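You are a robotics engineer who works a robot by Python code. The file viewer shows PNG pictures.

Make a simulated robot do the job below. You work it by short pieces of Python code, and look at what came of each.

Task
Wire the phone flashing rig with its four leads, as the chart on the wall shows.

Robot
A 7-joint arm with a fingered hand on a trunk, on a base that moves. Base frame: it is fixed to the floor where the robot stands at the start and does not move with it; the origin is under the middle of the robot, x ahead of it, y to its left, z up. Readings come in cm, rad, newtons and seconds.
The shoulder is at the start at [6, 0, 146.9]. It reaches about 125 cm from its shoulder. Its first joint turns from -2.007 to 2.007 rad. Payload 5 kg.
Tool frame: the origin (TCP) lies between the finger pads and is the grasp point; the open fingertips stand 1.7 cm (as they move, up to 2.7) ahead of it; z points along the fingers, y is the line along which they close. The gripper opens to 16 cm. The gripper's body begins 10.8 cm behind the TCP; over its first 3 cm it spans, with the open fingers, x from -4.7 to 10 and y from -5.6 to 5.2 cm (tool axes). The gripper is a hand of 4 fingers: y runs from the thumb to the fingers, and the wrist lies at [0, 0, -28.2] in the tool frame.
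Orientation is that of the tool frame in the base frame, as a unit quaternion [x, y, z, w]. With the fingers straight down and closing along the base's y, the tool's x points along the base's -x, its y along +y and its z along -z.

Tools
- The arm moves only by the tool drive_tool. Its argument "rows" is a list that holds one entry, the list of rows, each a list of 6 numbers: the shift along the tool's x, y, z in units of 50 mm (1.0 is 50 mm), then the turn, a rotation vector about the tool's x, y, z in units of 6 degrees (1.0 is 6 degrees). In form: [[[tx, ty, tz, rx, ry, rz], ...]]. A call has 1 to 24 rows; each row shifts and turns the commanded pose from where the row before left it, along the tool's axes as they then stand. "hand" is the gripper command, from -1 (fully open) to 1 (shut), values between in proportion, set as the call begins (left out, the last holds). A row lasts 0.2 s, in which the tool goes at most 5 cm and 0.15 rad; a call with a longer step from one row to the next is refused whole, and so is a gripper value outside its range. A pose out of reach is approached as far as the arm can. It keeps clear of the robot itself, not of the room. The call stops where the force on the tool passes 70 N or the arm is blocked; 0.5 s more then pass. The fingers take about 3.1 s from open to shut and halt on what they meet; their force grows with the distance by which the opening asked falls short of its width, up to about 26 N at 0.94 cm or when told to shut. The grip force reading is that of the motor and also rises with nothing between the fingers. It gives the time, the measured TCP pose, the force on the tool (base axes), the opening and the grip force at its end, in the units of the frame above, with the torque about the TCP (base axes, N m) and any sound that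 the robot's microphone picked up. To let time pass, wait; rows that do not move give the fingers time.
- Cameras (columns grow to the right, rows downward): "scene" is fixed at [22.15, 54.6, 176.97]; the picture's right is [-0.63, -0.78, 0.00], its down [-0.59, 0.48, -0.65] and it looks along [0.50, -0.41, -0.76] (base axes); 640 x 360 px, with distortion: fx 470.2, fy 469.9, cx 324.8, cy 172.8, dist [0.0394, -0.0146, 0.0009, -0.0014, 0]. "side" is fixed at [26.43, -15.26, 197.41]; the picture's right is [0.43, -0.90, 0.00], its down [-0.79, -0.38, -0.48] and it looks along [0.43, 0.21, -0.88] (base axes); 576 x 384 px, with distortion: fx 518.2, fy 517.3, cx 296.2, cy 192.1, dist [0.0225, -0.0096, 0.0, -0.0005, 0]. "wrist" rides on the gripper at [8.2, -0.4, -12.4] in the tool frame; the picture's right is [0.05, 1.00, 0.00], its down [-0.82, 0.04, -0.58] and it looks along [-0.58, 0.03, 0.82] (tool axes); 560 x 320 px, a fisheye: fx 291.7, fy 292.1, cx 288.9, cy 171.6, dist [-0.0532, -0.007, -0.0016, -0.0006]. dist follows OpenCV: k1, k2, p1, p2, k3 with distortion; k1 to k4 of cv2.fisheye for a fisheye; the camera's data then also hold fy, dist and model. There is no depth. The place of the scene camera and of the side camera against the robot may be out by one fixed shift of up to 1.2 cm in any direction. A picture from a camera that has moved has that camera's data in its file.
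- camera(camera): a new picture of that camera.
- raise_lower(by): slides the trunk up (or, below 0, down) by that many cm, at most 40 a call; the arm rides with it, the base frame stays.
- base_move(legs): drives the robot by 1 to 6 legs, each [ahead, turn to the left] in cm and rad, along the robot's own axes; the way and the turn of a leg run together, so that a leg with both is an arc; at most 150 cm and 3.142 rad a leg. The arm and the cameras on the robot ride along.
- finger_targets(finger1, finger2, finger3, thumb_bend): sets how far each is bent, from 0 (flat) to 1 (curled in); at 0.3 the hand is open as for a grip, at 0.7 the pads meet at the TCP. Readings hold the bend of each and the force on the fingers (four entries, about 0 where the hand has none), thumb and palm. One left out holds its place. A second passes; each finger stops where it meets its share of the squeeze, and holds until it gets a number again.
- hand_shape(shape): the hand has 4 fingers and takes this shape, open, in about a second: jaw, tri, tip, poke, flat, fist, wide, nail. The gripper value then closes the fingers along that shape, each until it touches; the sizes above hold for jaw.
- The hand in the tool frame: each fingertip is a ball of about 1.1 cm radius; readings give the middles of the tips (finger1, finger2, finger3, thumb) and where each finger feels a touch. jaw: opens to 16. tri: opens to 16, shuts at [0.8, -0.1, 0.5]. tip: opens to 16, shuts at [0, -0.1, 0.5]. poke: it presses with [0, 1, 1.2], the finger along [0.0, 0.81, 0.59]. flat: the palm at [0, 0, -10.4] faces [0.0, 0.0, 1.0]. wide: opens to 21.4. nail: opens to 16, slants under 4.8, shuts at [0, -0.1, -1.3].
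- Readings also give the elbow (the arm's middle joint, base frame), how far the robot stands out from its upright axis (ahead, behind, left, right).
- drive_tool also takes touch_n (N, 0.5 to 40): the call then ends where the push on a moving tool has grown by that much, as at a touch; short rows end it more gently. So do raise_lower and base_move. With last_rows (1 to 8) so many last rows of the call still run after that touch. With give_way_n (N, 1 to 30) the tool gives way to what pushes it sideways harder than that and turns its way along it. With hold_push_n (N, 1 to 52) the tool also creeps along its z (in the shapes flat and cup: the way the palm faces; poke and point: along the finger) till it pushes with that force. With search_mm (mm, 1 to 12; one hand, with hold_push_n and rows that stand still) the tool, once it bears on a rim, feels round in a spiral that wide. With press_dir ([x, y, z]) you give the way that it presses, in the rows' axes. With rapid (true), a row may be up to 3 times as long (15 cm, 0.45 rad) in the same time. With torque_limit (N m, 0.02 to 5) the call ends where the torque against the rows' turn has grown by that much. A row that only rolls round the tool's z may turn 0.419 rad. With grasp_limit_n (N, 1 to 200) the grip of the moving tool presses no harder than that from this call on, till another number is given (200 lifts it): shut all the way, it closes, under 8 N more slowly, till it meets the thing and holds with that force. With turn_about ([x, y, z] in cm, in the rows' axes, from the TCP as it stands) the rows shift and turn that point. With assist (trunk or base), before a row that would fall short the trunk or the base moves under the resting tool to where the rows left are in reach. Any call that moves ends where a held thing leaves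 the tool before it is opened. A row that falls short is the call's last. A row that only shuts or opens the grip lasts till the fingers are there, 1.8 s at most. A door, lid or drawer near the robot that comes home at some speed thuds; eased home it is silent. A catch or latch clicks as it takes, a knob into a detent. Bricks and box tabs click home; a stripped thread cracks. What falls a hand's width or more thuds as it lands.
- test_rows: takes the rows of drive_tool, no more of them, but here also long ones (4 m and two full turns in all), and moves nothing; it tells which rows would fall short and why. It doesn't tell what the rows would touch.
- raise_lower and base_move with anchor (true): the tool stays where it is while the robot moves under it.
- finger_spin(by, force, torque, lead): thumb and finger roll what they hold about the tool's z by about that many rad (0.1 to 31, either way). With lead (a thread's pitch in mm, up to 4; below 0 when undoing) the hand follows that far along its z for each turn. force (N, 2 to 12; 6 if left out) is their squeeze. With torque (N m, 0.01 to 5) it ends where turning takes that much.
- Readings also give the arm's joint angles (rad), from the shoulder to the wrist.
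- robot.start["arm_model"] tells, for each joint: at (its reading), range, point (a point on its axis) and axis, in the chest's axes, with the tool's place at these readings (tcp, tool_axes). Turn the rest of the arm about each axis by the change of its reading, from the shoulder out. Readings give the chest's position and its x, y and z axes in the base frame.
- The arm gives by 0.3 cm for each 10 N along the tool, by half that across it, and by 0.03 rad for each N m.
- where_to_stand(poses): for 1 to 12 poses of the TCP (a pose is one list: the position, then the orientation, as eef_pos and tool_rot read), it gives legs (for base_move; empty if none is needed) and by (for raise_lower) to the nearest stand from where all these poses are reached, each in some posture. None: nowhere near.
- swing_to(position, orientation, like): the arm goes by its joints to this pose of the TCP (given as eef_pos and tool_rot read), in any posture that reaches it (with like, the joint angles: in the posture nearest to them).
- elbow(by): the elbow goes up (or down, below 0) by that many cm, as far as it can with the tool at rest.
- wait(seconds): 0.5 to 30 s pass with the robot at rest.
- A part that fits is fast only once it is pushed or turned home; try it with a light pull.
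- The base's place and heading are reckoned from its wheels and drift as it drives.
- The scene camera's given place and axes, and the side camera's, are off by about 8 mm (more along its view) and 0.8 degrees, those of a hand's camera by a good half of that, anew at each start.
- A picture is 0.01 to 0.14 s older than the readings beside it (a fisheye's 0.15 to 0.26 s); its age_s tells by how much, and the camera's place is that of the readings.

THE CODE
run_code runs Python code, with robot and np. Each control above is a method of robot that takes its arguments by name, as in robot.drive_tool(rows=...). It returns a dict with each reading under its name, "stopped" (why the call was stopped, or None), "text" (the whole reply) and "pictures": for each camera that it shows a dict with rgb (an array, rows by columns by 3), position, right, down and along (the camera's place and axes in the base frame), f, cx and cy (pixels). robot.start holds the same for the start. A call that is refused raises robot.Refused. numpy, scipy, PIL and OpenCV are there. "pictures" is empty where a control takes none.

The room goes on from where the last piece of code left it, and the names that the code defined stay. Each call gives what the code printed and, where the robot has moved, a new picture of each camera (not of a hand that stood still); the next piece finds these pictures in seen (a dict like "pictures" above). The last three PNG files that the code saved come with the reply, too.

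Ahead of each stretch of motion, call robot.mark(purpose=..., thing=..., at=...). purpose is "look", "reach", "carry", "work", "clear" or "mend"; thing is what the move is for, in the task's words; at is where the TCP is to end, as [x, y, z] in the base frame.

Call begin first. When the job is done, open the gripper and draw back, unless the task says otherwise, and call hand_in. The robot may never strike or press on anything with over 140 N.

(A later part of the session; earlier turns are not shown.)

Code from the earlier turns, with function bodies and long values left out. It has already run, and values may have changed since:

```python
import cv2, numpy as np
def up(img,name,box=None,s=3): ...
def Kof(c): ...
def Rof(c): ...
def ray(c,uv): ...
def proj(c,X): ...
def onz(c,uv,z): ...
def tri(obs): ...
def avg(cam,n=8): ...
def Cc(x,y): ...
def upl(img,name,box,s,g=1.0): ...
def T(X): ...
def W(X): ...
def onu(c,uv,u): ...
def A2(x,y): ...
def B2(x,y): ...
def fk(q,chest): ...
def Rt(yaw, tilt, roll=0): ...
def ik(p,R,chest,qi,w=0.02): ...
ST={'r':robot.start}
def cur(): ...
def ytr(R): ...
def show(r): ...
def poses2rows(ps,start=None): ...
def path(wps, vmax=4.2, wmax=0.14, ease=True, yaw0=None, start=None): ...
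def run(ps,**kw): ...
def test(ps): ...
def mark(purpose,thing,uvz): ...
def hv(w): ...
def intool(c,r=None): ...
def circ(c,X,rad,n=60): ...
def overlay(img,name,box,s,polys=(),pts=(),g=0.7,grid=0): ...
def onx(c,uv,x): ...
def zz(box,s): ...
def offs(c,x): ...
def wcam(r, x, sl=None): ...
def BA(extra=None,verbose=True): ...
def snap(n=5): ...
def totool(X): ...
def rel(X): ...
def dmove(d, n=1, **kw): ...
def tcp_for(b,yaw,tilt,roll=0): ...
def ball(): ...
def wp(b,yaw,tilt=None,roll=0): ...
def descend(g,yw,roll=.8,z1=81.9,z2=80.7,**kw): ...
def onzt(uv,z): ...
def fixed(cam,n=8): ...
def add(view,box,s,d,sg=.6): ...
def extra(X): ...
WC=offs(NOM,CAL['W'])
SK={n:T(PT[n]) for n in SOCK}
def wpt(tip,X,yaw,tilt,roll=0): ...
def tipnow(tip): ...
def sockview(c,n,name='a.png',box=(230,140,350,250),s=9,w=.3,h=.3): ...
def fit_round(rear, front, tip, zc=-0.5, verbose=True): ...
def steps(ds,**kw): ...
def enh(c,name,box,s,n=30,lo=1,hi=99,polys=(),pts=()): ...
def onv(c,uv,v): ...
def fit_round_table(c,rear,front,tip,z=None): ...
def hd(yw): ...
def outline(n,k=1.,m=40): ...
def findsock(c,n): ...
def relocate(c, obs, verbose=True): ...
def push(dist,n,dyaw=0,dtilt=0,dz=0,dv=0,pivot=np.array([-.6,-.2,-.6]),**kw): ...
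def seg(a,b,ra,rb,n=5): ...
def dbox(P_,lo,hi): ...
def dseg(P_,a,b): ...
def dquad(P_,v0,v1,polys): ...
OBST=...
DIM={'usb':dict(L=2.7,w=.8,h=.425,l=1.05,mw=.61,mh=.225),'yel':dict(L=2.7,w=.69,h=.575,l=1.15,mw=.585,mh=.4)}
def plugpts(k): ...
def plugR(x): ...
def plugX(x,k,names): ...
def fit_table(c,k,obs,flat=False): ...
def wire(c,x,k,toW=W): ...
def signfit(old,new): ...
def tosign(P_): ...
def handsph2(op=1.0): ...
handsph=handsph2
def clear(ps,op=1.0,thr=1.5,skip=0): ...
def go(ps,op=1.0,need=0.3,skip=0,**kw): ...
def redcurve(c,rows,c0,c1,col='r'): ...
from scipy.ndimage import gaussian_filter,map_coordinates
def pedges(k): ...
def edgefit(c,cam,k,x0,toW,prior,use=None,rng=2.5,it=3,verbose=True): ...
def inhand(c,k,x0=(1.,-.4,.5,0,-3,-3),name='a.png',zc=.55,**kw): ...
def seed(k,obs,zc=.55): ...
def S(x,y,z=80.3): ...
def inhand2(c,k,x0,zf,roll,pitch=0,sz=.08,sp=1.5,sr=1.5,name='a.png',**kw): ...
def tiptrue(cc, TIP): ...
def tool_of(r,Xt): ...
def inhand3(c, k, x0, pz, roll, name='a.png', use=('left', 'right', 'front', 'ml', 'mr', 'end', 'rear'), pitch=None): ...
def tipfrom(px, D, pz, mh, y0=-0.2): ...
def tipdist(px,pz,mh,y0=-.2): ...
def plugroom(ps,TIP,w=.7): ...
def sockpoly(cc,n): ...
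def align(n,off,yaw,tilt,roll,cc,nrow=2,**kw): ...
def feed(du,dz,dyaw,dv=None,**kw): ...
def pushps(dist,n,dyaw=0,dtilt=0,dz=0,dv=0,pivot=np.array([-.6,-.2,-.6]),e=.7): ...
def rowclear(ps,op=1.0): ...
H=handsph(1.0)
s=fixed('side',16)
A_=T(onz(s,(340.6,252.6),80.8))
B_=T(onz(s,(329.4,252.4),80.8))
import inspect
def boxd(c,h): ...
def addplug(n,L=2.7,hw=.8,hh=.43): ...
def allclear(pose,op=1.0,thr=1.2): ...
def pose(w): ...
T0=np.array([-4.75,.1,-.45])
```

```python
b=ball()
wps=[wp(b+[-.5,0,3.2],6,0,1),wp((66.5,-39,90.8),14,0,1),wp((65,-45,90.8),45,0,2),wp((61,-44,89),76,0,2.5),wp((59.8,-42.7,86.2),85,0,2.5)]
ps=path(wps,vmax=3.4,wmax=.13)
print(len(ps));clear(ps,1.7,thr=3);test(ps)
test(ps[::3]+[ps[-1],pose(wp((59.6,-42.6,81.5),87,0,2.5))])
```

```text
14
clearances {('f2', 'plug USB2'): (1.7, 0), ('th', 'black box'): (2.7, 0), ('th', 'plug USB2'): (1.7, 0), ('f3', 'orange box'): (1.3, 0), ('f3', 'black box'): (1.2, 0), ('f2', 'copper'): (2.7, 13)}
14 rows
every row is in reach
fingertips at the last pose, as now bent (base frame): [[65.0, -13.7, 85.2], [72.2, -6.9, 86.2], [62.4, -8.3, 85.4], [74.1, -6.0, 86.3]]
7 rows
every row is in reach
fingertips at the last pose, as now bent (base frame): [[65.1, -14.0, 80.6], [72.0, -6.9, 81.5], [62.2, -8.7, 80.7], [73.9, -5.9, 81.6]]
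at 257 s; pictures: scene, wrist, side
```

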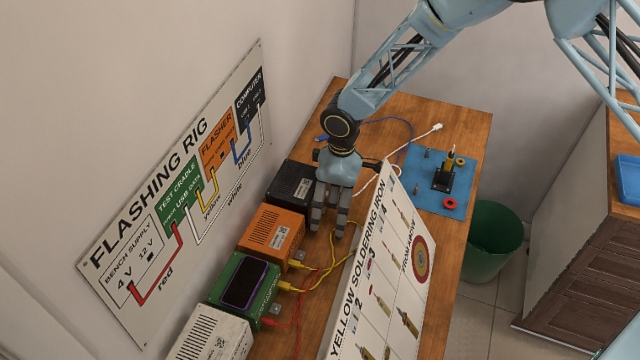

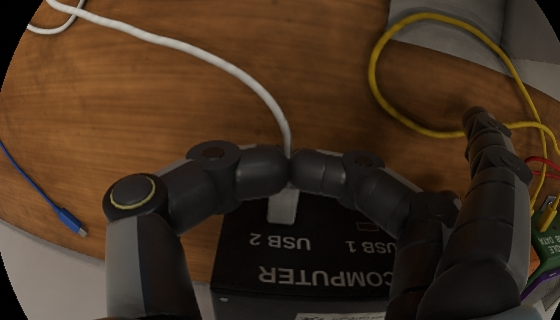

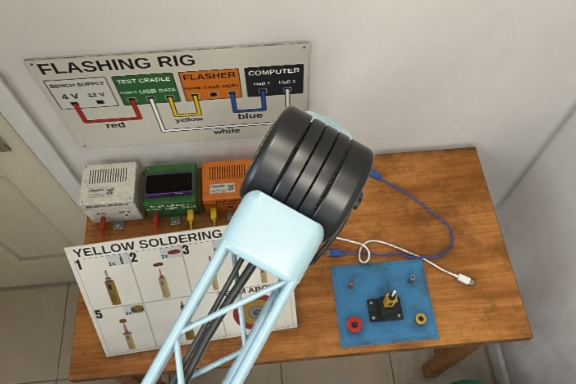

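```python
mark('clear','white lead plug in USB 2',ball()+[-.5,0,2])
r=show(robot.drive_tool(rows=[[[0]*6]],hand=hv(1.6)))
print(r['bend'],r['fingertips'])
if r['bend'][0]<.15 and r['bend'][2]<.15:
    mark('reach','blue lead plug',wps[-1])
    ps=path(wps,vmax=3.4,wmax=.13);go(ps,1.6,skip=1)
    c=snap(10);overlay(c['rgb'],'c.png',(0,0,560,320),2,grid=50)
```

```text
t 257.8 stop None | uvz [ 68.744 -32.511  82.79 ] ytr [6.  1.1 0.8] F [ 0.8 -0.1  0.6] w 1.61 gf 0.0 ff [0.1, 0.1, 0.1, 0.1, 0.0, 0.0]
   q [0.127, 1.091, 0.305, 1.625, -0.536, 0.501, -1.714] elb [ 42. -30. 149.] chest 129.79
   > mean force: [1.11, 0.51, -0.09]
   > joints allow a turn about the tool's z of: [5.934, -1.745]
[0.01, 0.71, 0.02, 0.57] [[3.01, 12.54, -1.47], [-0.07, 1.9, -1.21], [-3.0, 12.39, -1.37], [0.02, -2.12, -1.35]]
clearances {}
t 261.0 stop None | uvz [ 59.708 -42.642  85.07 ] ytr [85.2  0.2  2.4] F [ 0.  -0.4  0.2] w 1.65 gf 0.1 ff [0.0, 0.0, 0.1, 0.0, 0.0, 0.1]
   q [0.532, 1.138, 0.623, 1.682, -0.99, 0.717, -2.953] elb [ 30. -43. 148.] chest 129.79
   > joints allow a turn about the tool's z of: [6.283, -0.175]
at 261 s; pictures: scene, wrist, side, c.png
```

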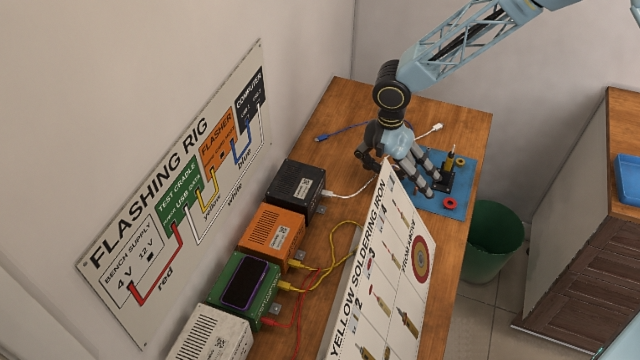

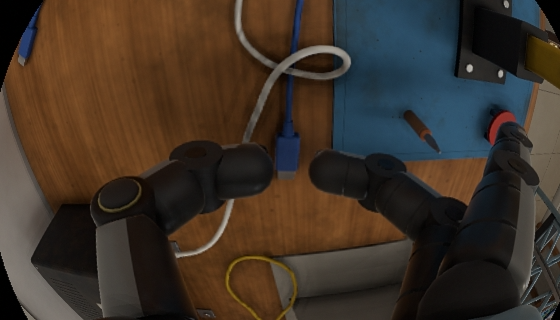

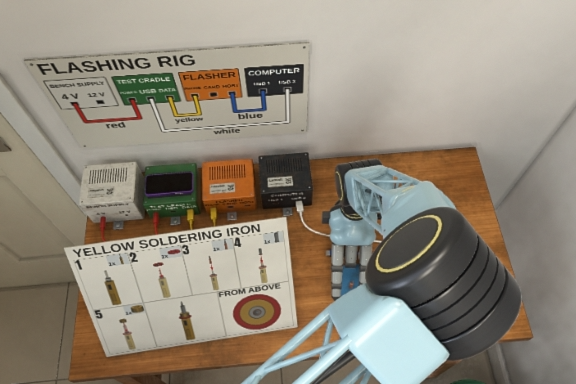

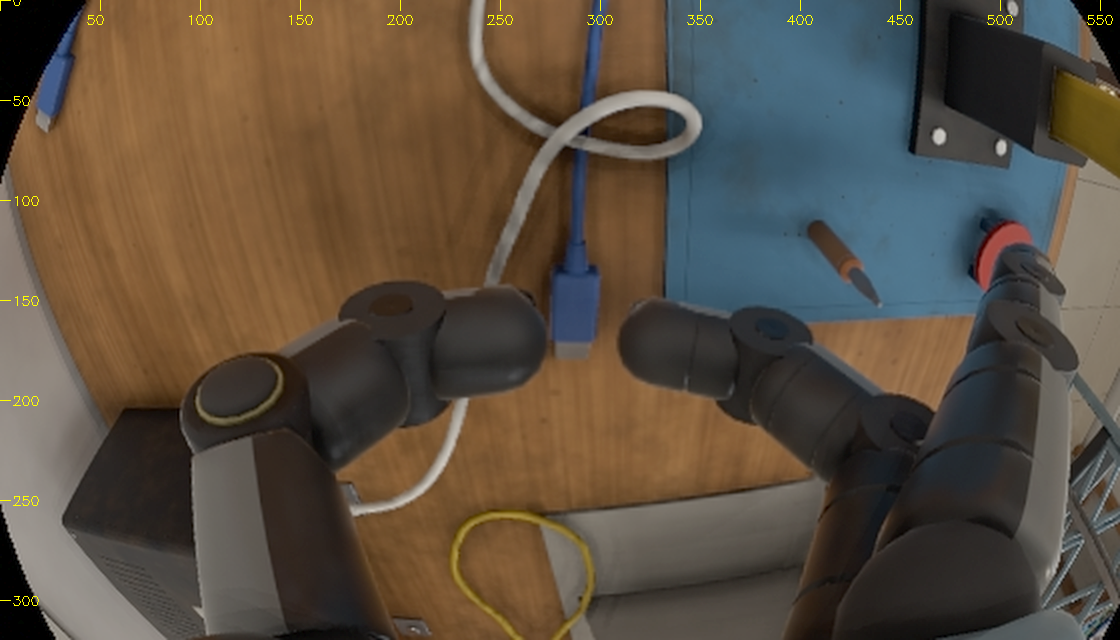

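```python
c=snap(25);W17=c
overlay(c['rgb'],'a.png',(262,110,312,190),12,grid=5,g=.6)
overlay(c['rgb'],'b.png',(390,95,460,165),12,grid=5,g=.7)
s=fixed('side',20);sc=fixed('scene',20)
# cord widths
def width(c,p,d):
    d=np.array(d,float);d/=np.linalg.norm(d);n=np.array([-d[1],d[0]]);ts=np.arange(-12,12.01,.1)
    g=c['rgb'][:,:,2].astype(float)
    pr=np.mean([map_coordinates(g,[p[1]+n[1]*ts+d[1]*k,p[0]+n[0]*ts+d[0]*k],order=1) for k in(-2,-1,0,1,2)],0)
    lo=np.median(np.r_[pr[:25],pr[-25:]]);m=pr>lo+.35*(pr.max()-lo);a,b=ts[m][0],ts[m][-1]
    A_=ray(c,np.array(p)+n*a);B_=ray(c,np.array(p)+n*b)
    return np.array(p)+n*(a+b)/2,np.arccos(A_@B_)
for p,d in[((238,10),(0,1)),((243,38),(.4,1)),((268,84),(-.55,1)),((260,102),(-.4,1)),((254,118),(-.33,1)),((248,135),(-.3,1)),((229,208),(-.22,1)),((222,230),(-.4,1)),((195,253),(1,-.25))]:
    q,a=width(c,p,d);X=onz(c,q,80.2);dist=np.linalg.norm(X-c['position']);print(q.round(1),round(a,4),'dia if on table',round(a*dist,3),T(X).round(1))
overlay(s['rgb'],'c.png',(280,190,350,260),12,grid=5)
```

```text
[237.9  10. ] 0.0216 dia if on table 0.389 [ 62.4 -50.   80.2]
[242.2  38.3] 0.0214 dia if on table 0.387 [ 62.2 -48.2  80.2]
[268.3  84.2] 0.0278 dia if on table 0.52 [ 60.8 -45.   80.2]
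[260.4 102.2] 0.0271 dia if on table 0.52 [ 61.4 -43.8  80.2]
[253.9 118. ] 0.0261 dia if on table 0.513 [ 61.9 -42.7  80.2]
[247.  134.7] 0.0265 dia if on table 0.537 [ 62.5 -41.4  80.2]
[228.7 207.9] 0.0216 dia if on table 0.529 [ 64.9 -34.7  80.2]
[220.7 229.5] 0.0188 dia if on table 0.497 [ 66.1 -32.1  80.2]
[194.8 252.2] 0.0142 dia if on table 0.425 [ 69.5 -28.8  80.2]
at 261 s; pictures: a.png, b.png, c.png
```

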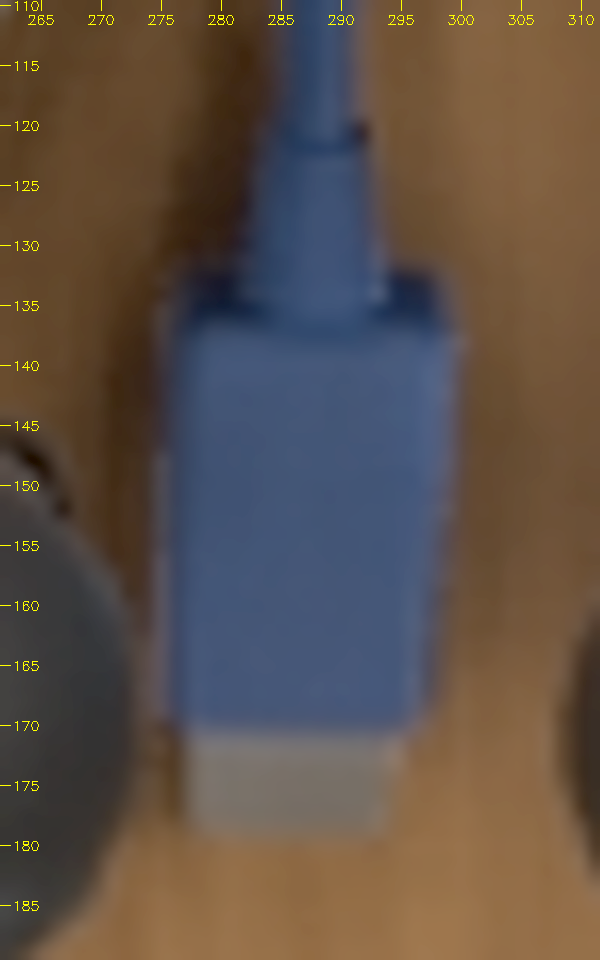

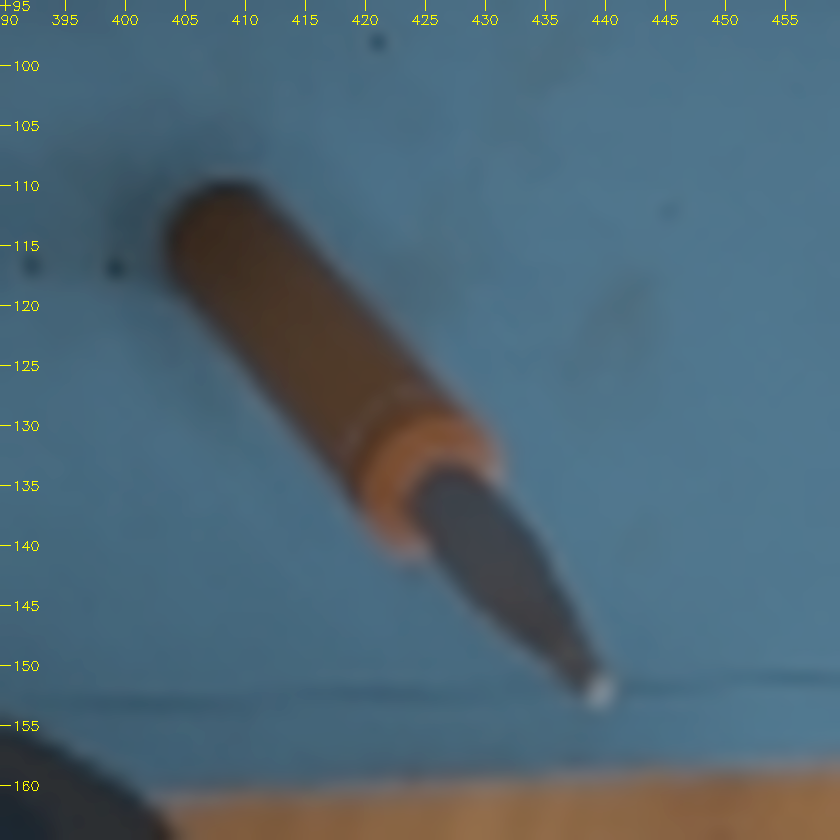

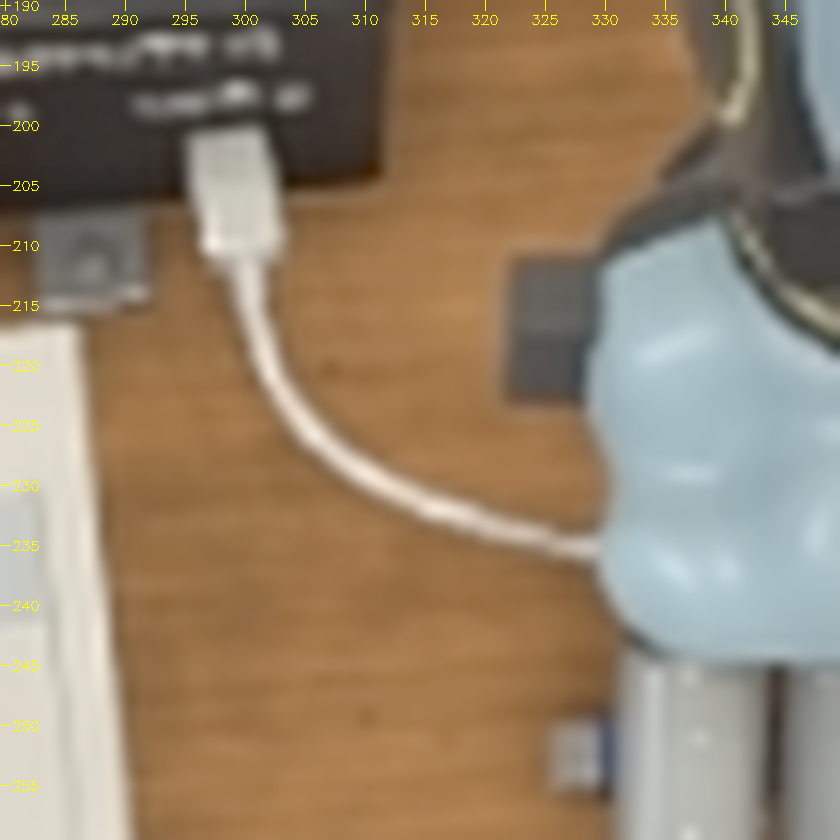

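```python
x=fit_table(c,'usb',{'rl':(299.2,137),'rr':(277.3,136.8),'fl':(297.0,170.5),'fr':(276.2,170.5),'tl':(294,179),'tr':(277.5,179.3)})
x=fit_table(c,'usb',{'rl':(299.2,137),'rr':(277.3,136.8),'fl':(297.0,170.5),'fr':(276.2,170.5),'tl':(294,179),'tr':(277.5,179.3)},flat=True)
overlay(c['rgb'],'a.png',(262,110,312,190),12,wire(c,x,'usb'),grid=5,g=.6)
cb=T(onz(c,(408.6,114.8),80.3));print('copper foot',cb)
for z in(84,84.5,85,85.5): print(z,T(onz(c,(439.6,152.2),z)))
h=np.array([np.cos(np.radians(x[3])),np.sin(np.radians(x[3]))])
pin=x[:2]-1.05*h;print('pinch',pin,ball())
OBST['copper']=(lambda cb:lambda P_:np.minimum(dseg(P_,(cb[0],cb[1],80),(cb[0],cb[1],83.2))-.5,dseg(P_,(cb[0],cb[1],83),(cb[0],cb[1],85.2))-.2))(cb.copy())
for yaw in(84,86,88):
    print(yaw,allclear(pose(wp((*pin,81.6),yaw,0,2.5)),1.2,1.5))
```

```text
rear [ 59.7   -41.452  80.452] yaw,pitch,roll [85.3 -1.  -2.4] rms 0.61
rear [ 59.69  -41.405  80.357] yaw,pitch,roll [85.4 -0.1 -0. ] rms 0.63
copper foot [ 50.986 -42.678  80.3  ]
84 [ 50.041 -41.785  84.   ]
84.5 [ 50.395 -42.107  84.5  ]
85 [ 50.75  -42.429  85.   ]
85.5 [ 51.104 -42.752  85.5  ]
pinch [ 59.605 -42.452] [ 59.863 -42.66   86.365]
84 {('f2', 'copper'): 0.9, ('f2', 'table'): 0.7, ('th', 'table'): 0.42, ('f1', 'copper'): 0.86, ('f1', 'table'): 1.4, ('f3', 'table'): 1.4}
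86 {('f2', 'copper'): 0.8, ('f2', 'table'): 0.7, ('th', 'table'): 0.42, ('f1', 'copper'): 1.12, ('f1', 'table'): 1.4, ('f3', 'table'): 1.4}
88 {('f2', 'copper'): 0.73, ('f2', 'table'): 0.7, ('th', 'table'): 0.42, ('f1', 'copper'): 1.39, ('f1', 'iron'): 1.37, ('f1', 'table'): 1.4, ('f3', 'table'): 1.4}
at 261 s; pictures: a.png
```

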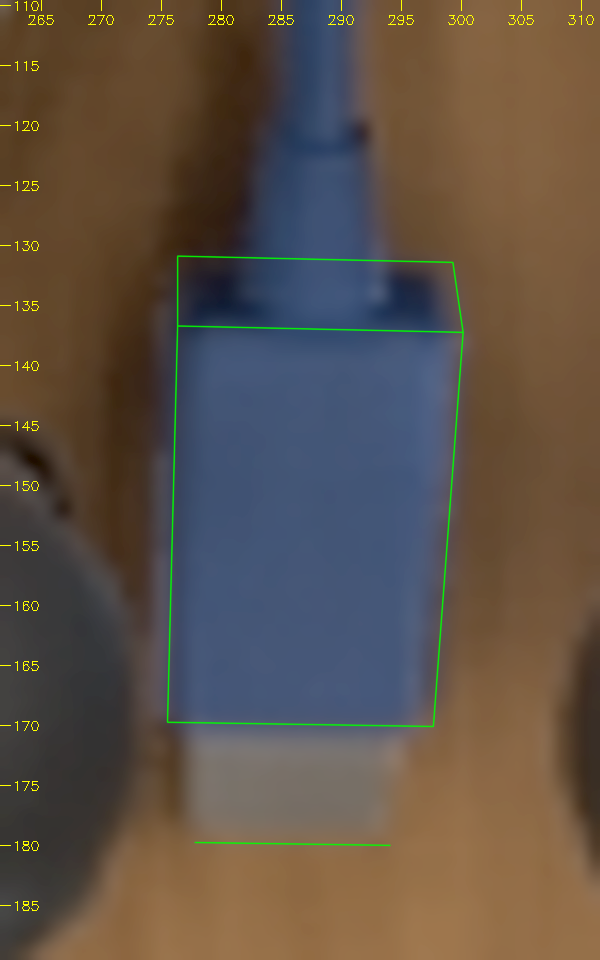

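```python
mark('reach','blue lead plug',(*pin,80.4))
YW=88
p1=path([wp((*pin,84.5),YW,0,2.2),wp((*pin,82.0),YW,0,2.2)],vmax=1.0,wmax=.05)
p2=path([wp((*pin,81.2),YW,0,2.2)],vmax=.2,ease=False,start=p1[-1])
ps=p1+p2
print(clear(ps,1.2))
rows=poses2rows(ps)+[[0,0,-.3/5,0,0,0]]
r=show(robot.drive_tool(rows=[rows],touch_n=2.5,last_rows=1,hand=hv(1.15)))
print(ball(),r['bend'])
c=snap(15);overlay(c['rgb'],'c.png',(0,0,560,320),2,grid=50)
overlay(c['rgb'],'a.png',(245,130,335,240),9,grid=10,g=.6)
```

```text
clearances {('f1', 'iron'): (1.4, 10), ('f2', 'copper'): (0.7, 10), ('f1', 'copper'): (1.3, 10)}
0.7
t 264.5 stop stopped in row 12: the force on the tool changed by as much as was asked; the commanded pose now lies on the row's line, as far along as the tool got | uvz [ 59.317 -42.538  80.01 ] ytr [88.1 -0.1  2.2] F [0.1 0.4 1.8] w 1.15 gf 0.0 ff [0.0, 0.0, 0.0, 0.0, 0.0, 0.0]
   q [0.504, 1.206, 0.578, 1.655, -1.047, 0.665, -2.965] elb [ 31. -43. 144.] chest 129.78
   > joints allow a turn about the tool's z of: [6.283, -0.175]
   > stopped in row 12: the force on the tool changed by as much as was asked; the commanded pose now lies on the row's line, as far along as the tool got
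[ 59.466 -42.541  81.305] [0.02, 0.72, 0.02, 0.58]
at 265 s; pictures: scene, wrist, side, c.png, a.png
```

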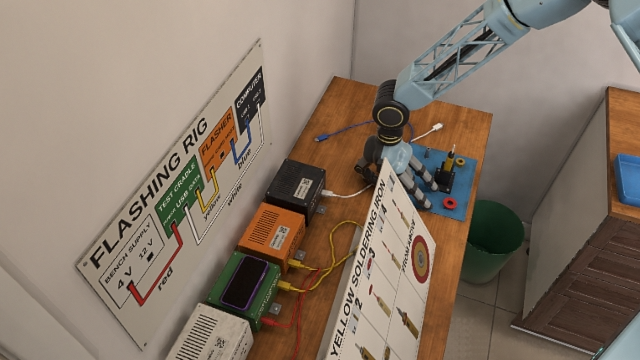

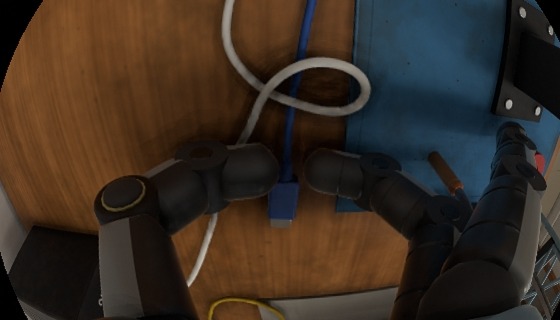

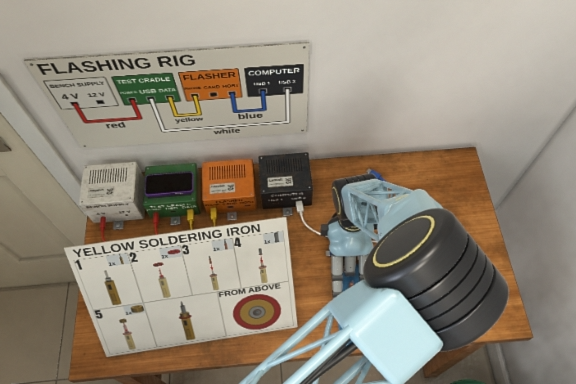

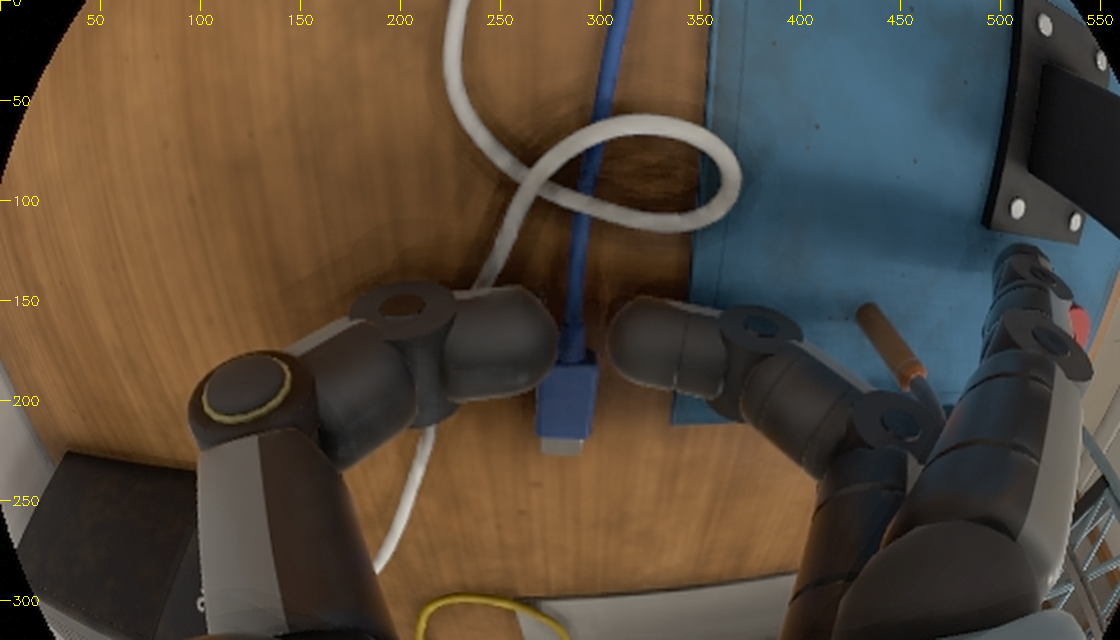

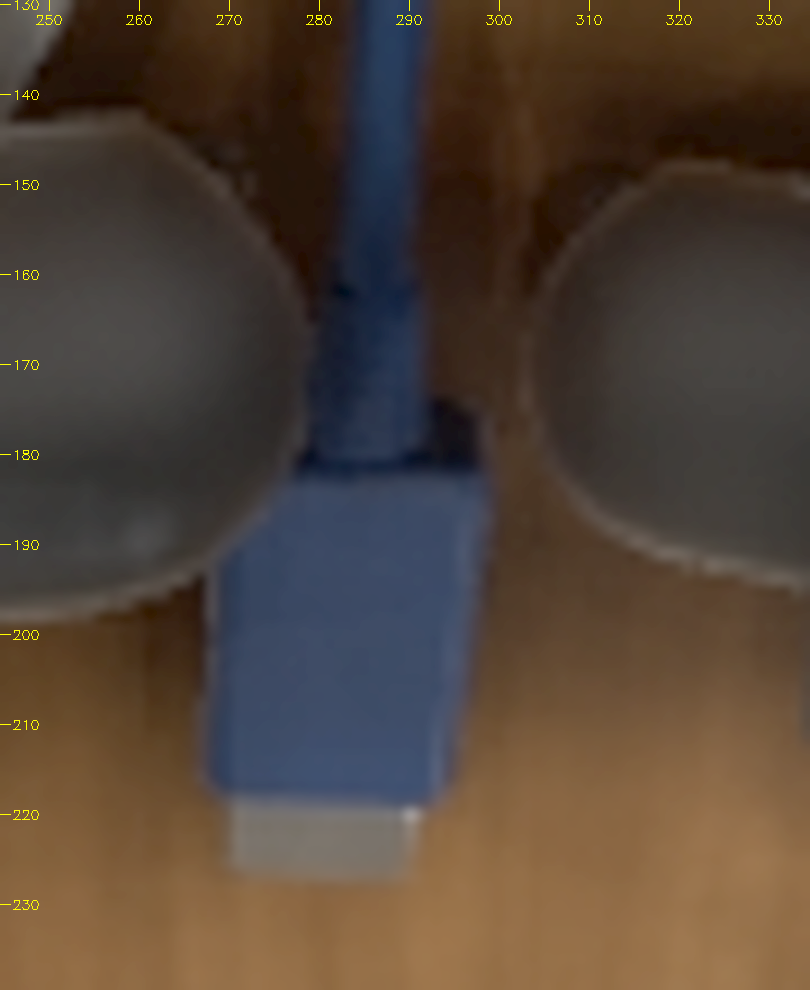

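```python
x=fit_table(c,'usb',{'rl':(298.6,182.5),'rr':(269.3,181.5),'fl':(294.2,219),'fr':(267.3,217.8),'tl':(289.5,227.3),'tr':(270,226.6)})
overlay(c['rgb'],'a.png',(245,130,335,240),9,wire(c,x,'usb'),grid=10,g=.6)
p,R=cur();print('rear in tool',R.T@(W(x[:3])-p),'skew',x[3]-ytr(R)[0])
```

```text
rear [ 59.633 -41.471  80.466] yaw,pitch,roll [86.4 -2.3 -0. ] rms 0.41
rear in tool [-1.077 -0.262 -0.469] skew -1.7090945089566247
at 265 s; pictures: a.png
```

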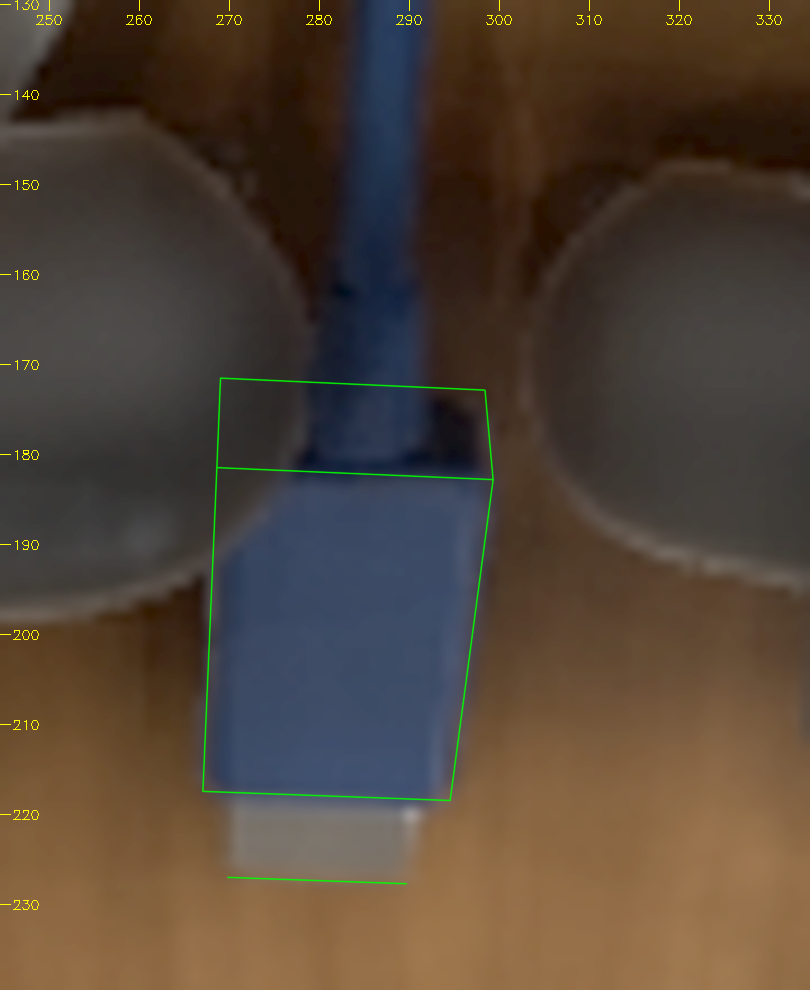

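```python
r=steps([[.1,0,.2],[0,0,0],[0,0,0],[0,0,0]],hand=1,grasp_limit_n=5)
print(ball(),r['bend'])
c=snap(15);overlay(c['rgb'],'c.png',(0,0,560,320),2,grid=50)
overlay(c['rgb'],'a.png',(245,130,335,240),9,grid=10,g=.6)
```

```text
t 265.9 stop None | uvz [ 59.419 -42.483  80.21 ] ytr [88.2 -0.1  2.5] F [-1.2  0.1  2.2] w 0.01 gf 4.4 ff [0.1, 5.1, 1.7, 0.0, 5.1, 0.1]
   q [0.503, 1.206, 0.579, 1.653, -1.042, 0.672, -2.969] elb [ 31. -43. 144.] chest 129.79
   > mean force: [-0.28, -0.18, 0.76]
   > touch: [-, [-0.58, 0.17, -0.34], [-3.02, 11.37, 0.29], [-0.68, -0.34, -0.37]]
   > joints allow a turn about the tool's z of: [6.283, -0.175]
[ 59.575 -42.485  81.505] [0.1, 0.75, 0.09, 0.85]
at 266 s; pictures: scene, wrist, side, c.png, a.png
```

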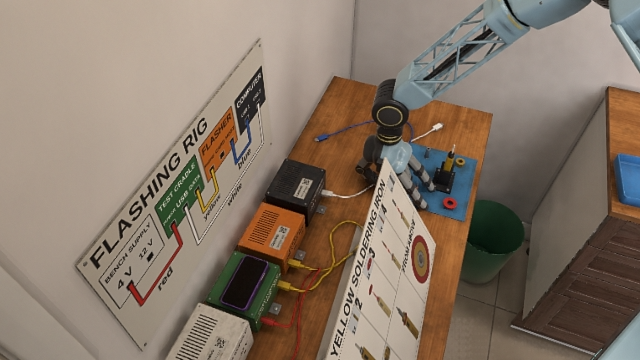

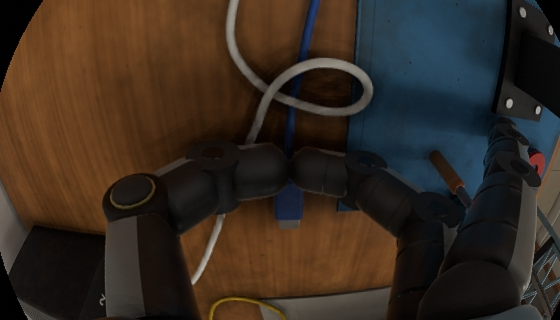

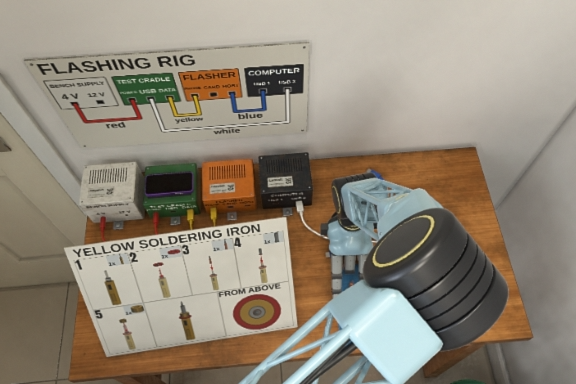

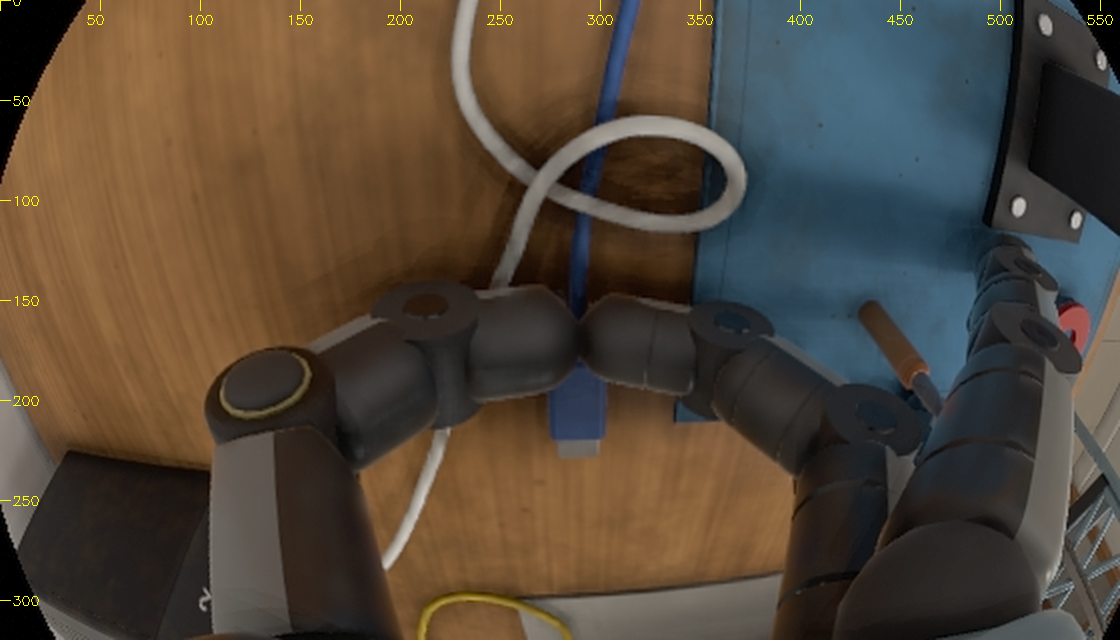

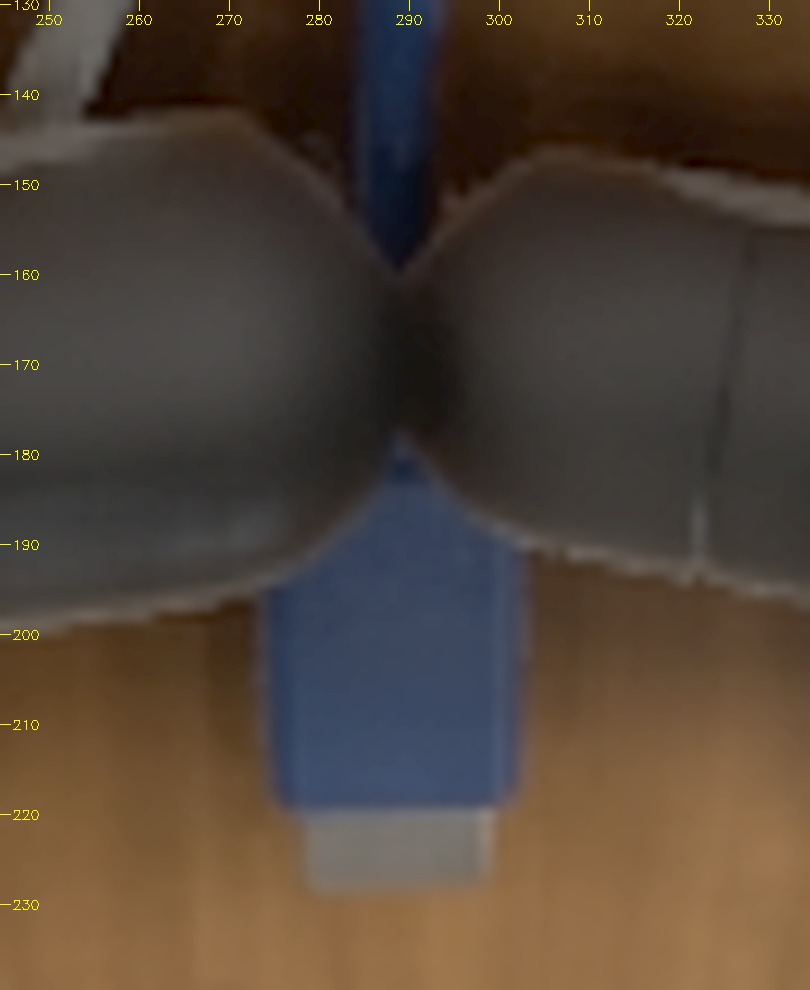

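```python
pz=.3;D=tipdist((288.9,228.2),pz-.1,.225);print(D)
b=ball()
mark('carry','blue lead plug to USB 1',(60.6,-41.5,86.7))
ps=path([wp(b+[.1,0,2.5],88,0,2.5),wp(b+[.5,.3,5],87,0,2.5),wp(b+[1.1,1.0,6.6],85,0,2.5)],vmax=1.1,wmax=.05)
r=go(ps,1.0)
print(ball(),r['bend'],r['fingertips'])
c=snap(15);overlay(c['rgb'],'c.png',(0,0,560,320),2,grid=50)
overlay(c['rgb'],'a.png',(245,130,335,240),9,grid=10,g=.6)
```

```text
5.0279961631355405
clearances {('f2', 'copper'): (0.8, 0), ('f1', 'copper'): (1.5, 0), ('f1', 'iron'): (1.3, 0)}
t 267.9 stop None | uvz [ 60.548 -41.536  86.88 ] ytr [84.9 -0.1  2.3] F [ 0.5  0.4 -0.1] w 0.01 gf 2.8 ff [0.0, 4.1, 0.0, 0.0, 4.1, 0.1]
   q [0.517, 1.107, 0.63, 1.696, -0.969, 0.724, -2.939] elb [ 30. -42. 149.] chest 129.78
   > touch: [-, [-0.57, 0.11, -0.36], -, [-0.64, -0.38, -0.41]]
   > joints allow a turn about the tool's z of: [6.283, -0.175]
[ 60.699 -41.548  88.175] [0.15, 0.75, 0.14, 0.85] [[2.99, 10.99, -0.36], [0.0, 0.91, -1.11], [-3.01, 11.03, -0.43], [0.03, -1.35, -1.25]]
at 268 s; pictures: scene, wrist, side, c.png, a.png
```

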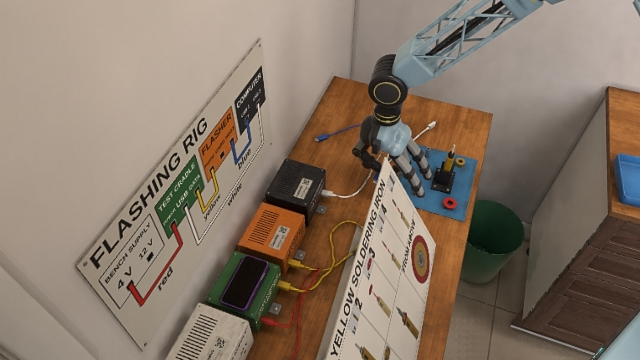

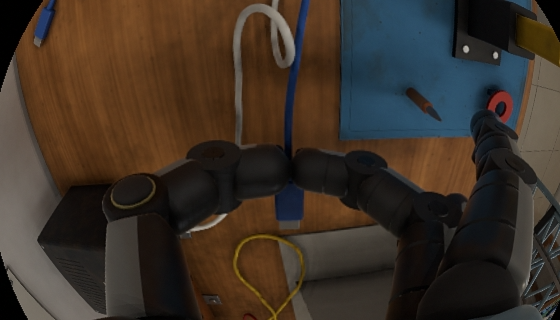

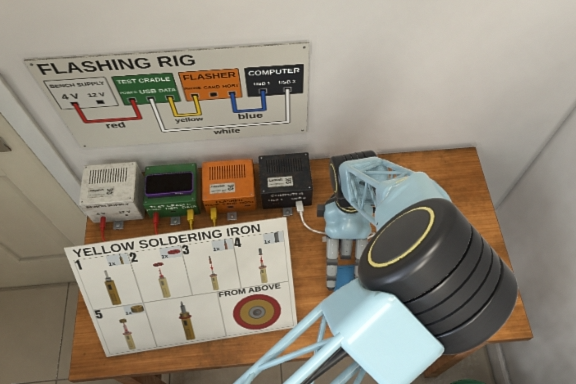

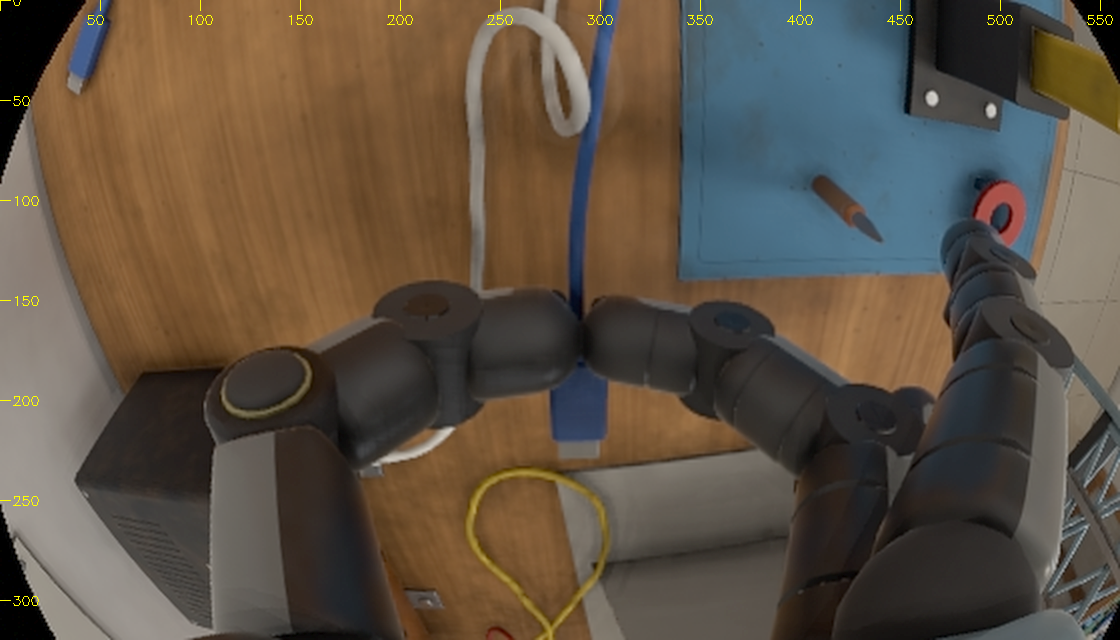

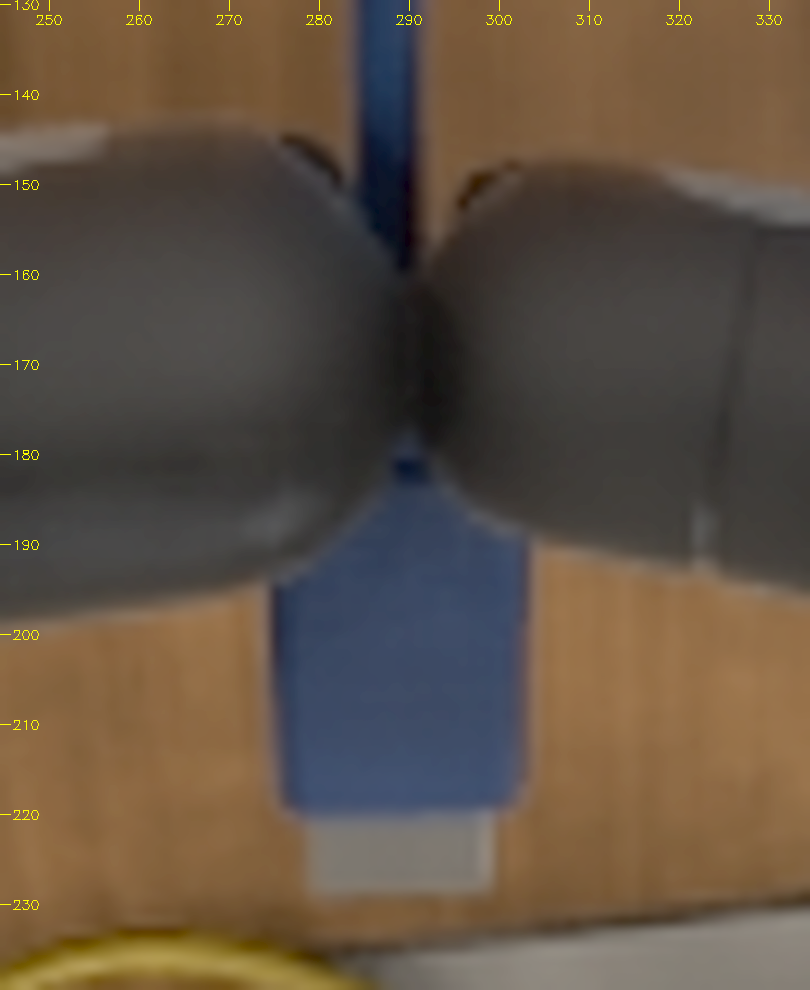

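```python
def onx(px,x):
    d=ray(WC,px);o=WC['position'];return o+d*(x-o[0])/d[0]
for xr in(-1.0,-1.08,-1.2,-1.3):
    a=onx((289.5,183),xr);b_=onx((289.3,219.8),xr-2.7);t=onx((289.1,228.7),xr-3.75)
    print(xr,'axis z at rear, front, tip',(a[2]+.425).round(2),(b_[2]+.425).round(2),(t[2]+.225).round(2),'y',a[1].round(2),b_[1].round(2),t[1].round(2))
    print('   widths',(onx((302.3,218),xr-2.55)[1]-onx((275.6,218),xr-2.55)[1]).round(3),(onx((299.1,227),xr-3.6)[1]-onx((279,227),xr-3.6)[1]).round(3))
_hs2=handsph
def handsph(op=1.0):
    H=_hs2(op);ft=ST['r']['fingertips']
    for nm,k in(('f1',0),('f3',2)):
        t=np.array(ft[k]);base=np.array([t[0],4.6,-10.4])
        H[nm]=H[nm]+[(t+(base-t)*f+np.array([0,.5*np.sin(np.pi*f),0]),1.1+.15*f) for f in np.linspace(0,.8,7)]
    return H
D=4.85;TIP,pit=tipfrom((289.1,228.7),D,.5,.225);print(TIP,pit)
pre=wpt(TIP,SK['USB1']+[-.75,0,.25],-1,-.5,2);print(np.round(pre,2))
wps=[wp((63.5,-42.5,90.5),66,0,2.5),wp((67,-41.5,91.8),35,0,2.5),wp((68.3,-35.5,91.8),10,0,2),wp((67.6,-28.5,90.5),2,0,2),wp((67.3,-27,87.3),1,0,2),pre]
ps=path(wps,vmax=2.8,wmax=.12)
print(len(ps));clear(ps,1.0,thr=3);plugroom(ps,TIP);test(ps)
```

```text
-1.0 axis z at rear, front, tip -0.64 -0.58 -0.49 y 0.04 0.16 0.2
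   widths 1.524 1.212
-1.08 axis z at rear, front, tip -0.54 -0.5 -0.41 y 0.04 0.16 0.2
   widths 1.535 1.219
-1.2 axis z at rear, front, tip -0.38 -0.38 -0.3 y 0.05 0.17 0.21
   widths 1.551 1.231
-1.3 axis z at rear, front, tip -0.25 -0.28 -0.2 y 0.05 0.17 0.21
   widths 1.564 1.24
[-4.827  0.202 -0.411] -1.0536132114252408
[ 67.54 -26.86  83.17  -1.    -0.5    2.  ]
17
clearances {('f1', 'copper'): (1.8, 0), ('cam', 'sign'): (0.9, 13), ('f3', 'orange box'): (1.1, 16), ('th', 'plug USB2'): (0.8, 16), ('f3', 'plug PHONE'): (1.5, 16)}
plug room [10.9, 9.4, 8.1, 6.9, 5.8, 5.0, 4.4, 3.7, 2.9, 2.1, 1.8, 1.7, 1.4, 0.9, 0.9, 0.9, 0.7]
17 rows
every row is in reach
fingertips at the last pose, as now bent (base frame): [[63.8, 19.4, 83.9], [71.4, 12.1, 84.2], [69.0, 22.3, 83.9], [72.5, 10.1, 84.4]]
at 268 s; pictures: scene, wrist, side
```

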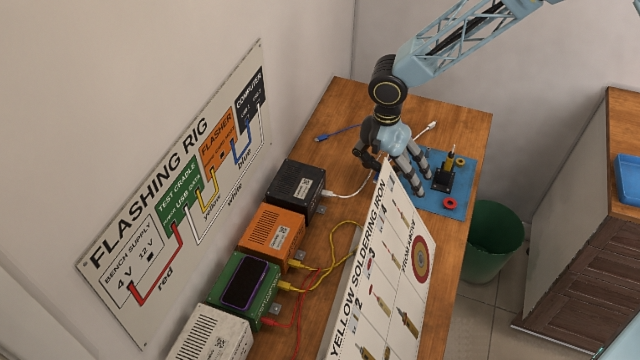

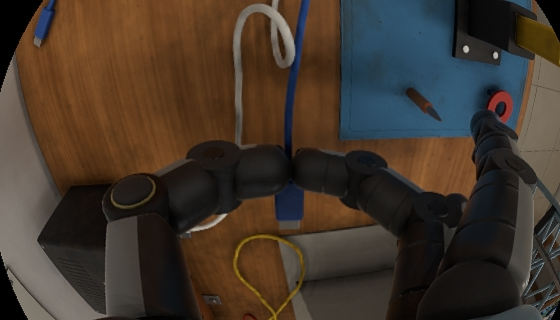

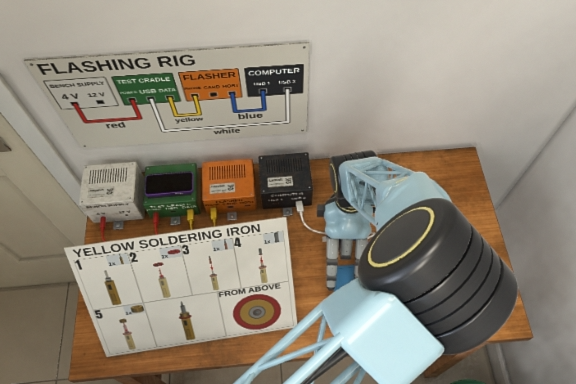

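```python
wps=[wp((63.3,-42.5,89.8),66,0,2.5),wp((66.3,-41.5,90.2),35,0,2.5),wp((67.3,-35.5,89.3),9,0,2),wp((67.35,-28.8,87.8),2,0,2),wp((67.4,-27,86),0,0,2),pre]
ps=path(wps,vmax=2.6,wmax=.12)
m=clear(ps,1.0,thr=3);pr=plugroom(ps,TIP)
if m>=.7 and min(pr)>=.6:
    mark('carry','blue lead plug to USB 1',pre)
    r=go(ps);print(r['bend'])
    c=snap(20)
    overlay(c['rgb'],'c.png',(0,0,560,320),2,grid=50)
    enh('wrist','a.png',(270,210,310,245),24,n=30)
```

```text
clearances {('f1', 'copper'): (1.8, 0), ('f3', 'orange box'): (1.1, 16), ('cam', 'sign'): (1.9, 14), ('th', 'plug USB2'): (0.8, 16), ('f3', 'plug PHONE'): (1.5, 16)}
plug room [10.9, 9.6, 8.3, 7.2, 6.2, 5.3, 4.6, 4.0, 3.3, 2.3, 1.6, 1.0, 1.0, 1.0, 0.9, 0.9, 0.7]
clearances {('f3', 'orange box'): (1.1, 16), ('th', 'plug USB2'): (0.8, 16)}
t 272.2 stop None | uvz [ 67.387 -26.887  83.18 ] ytr [-0.8 -0.4  2.1] F [-0.3 -0.7  0.3] w 0.01 gf 4.8 ff [0.1, 5.5, 0.1, 0.1, 5.5, 0.0]
   q [0.082, 1.061, 0.319, 1.705, -0.55, 0.482, -1.511] elb [ 43. -28. 151.] chest 129.78
   > touch: [-, [-0.55, 0.16, -0.39], -, [-0.37, -0.38, -0.36]]
   > joints allow a turn about the tool's z of: [5.76, -1.92]
[0.21, 0.75, 0.21, 0.85]
at 272 s; pictures: scene, wrist, side, c.png, a.png
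```

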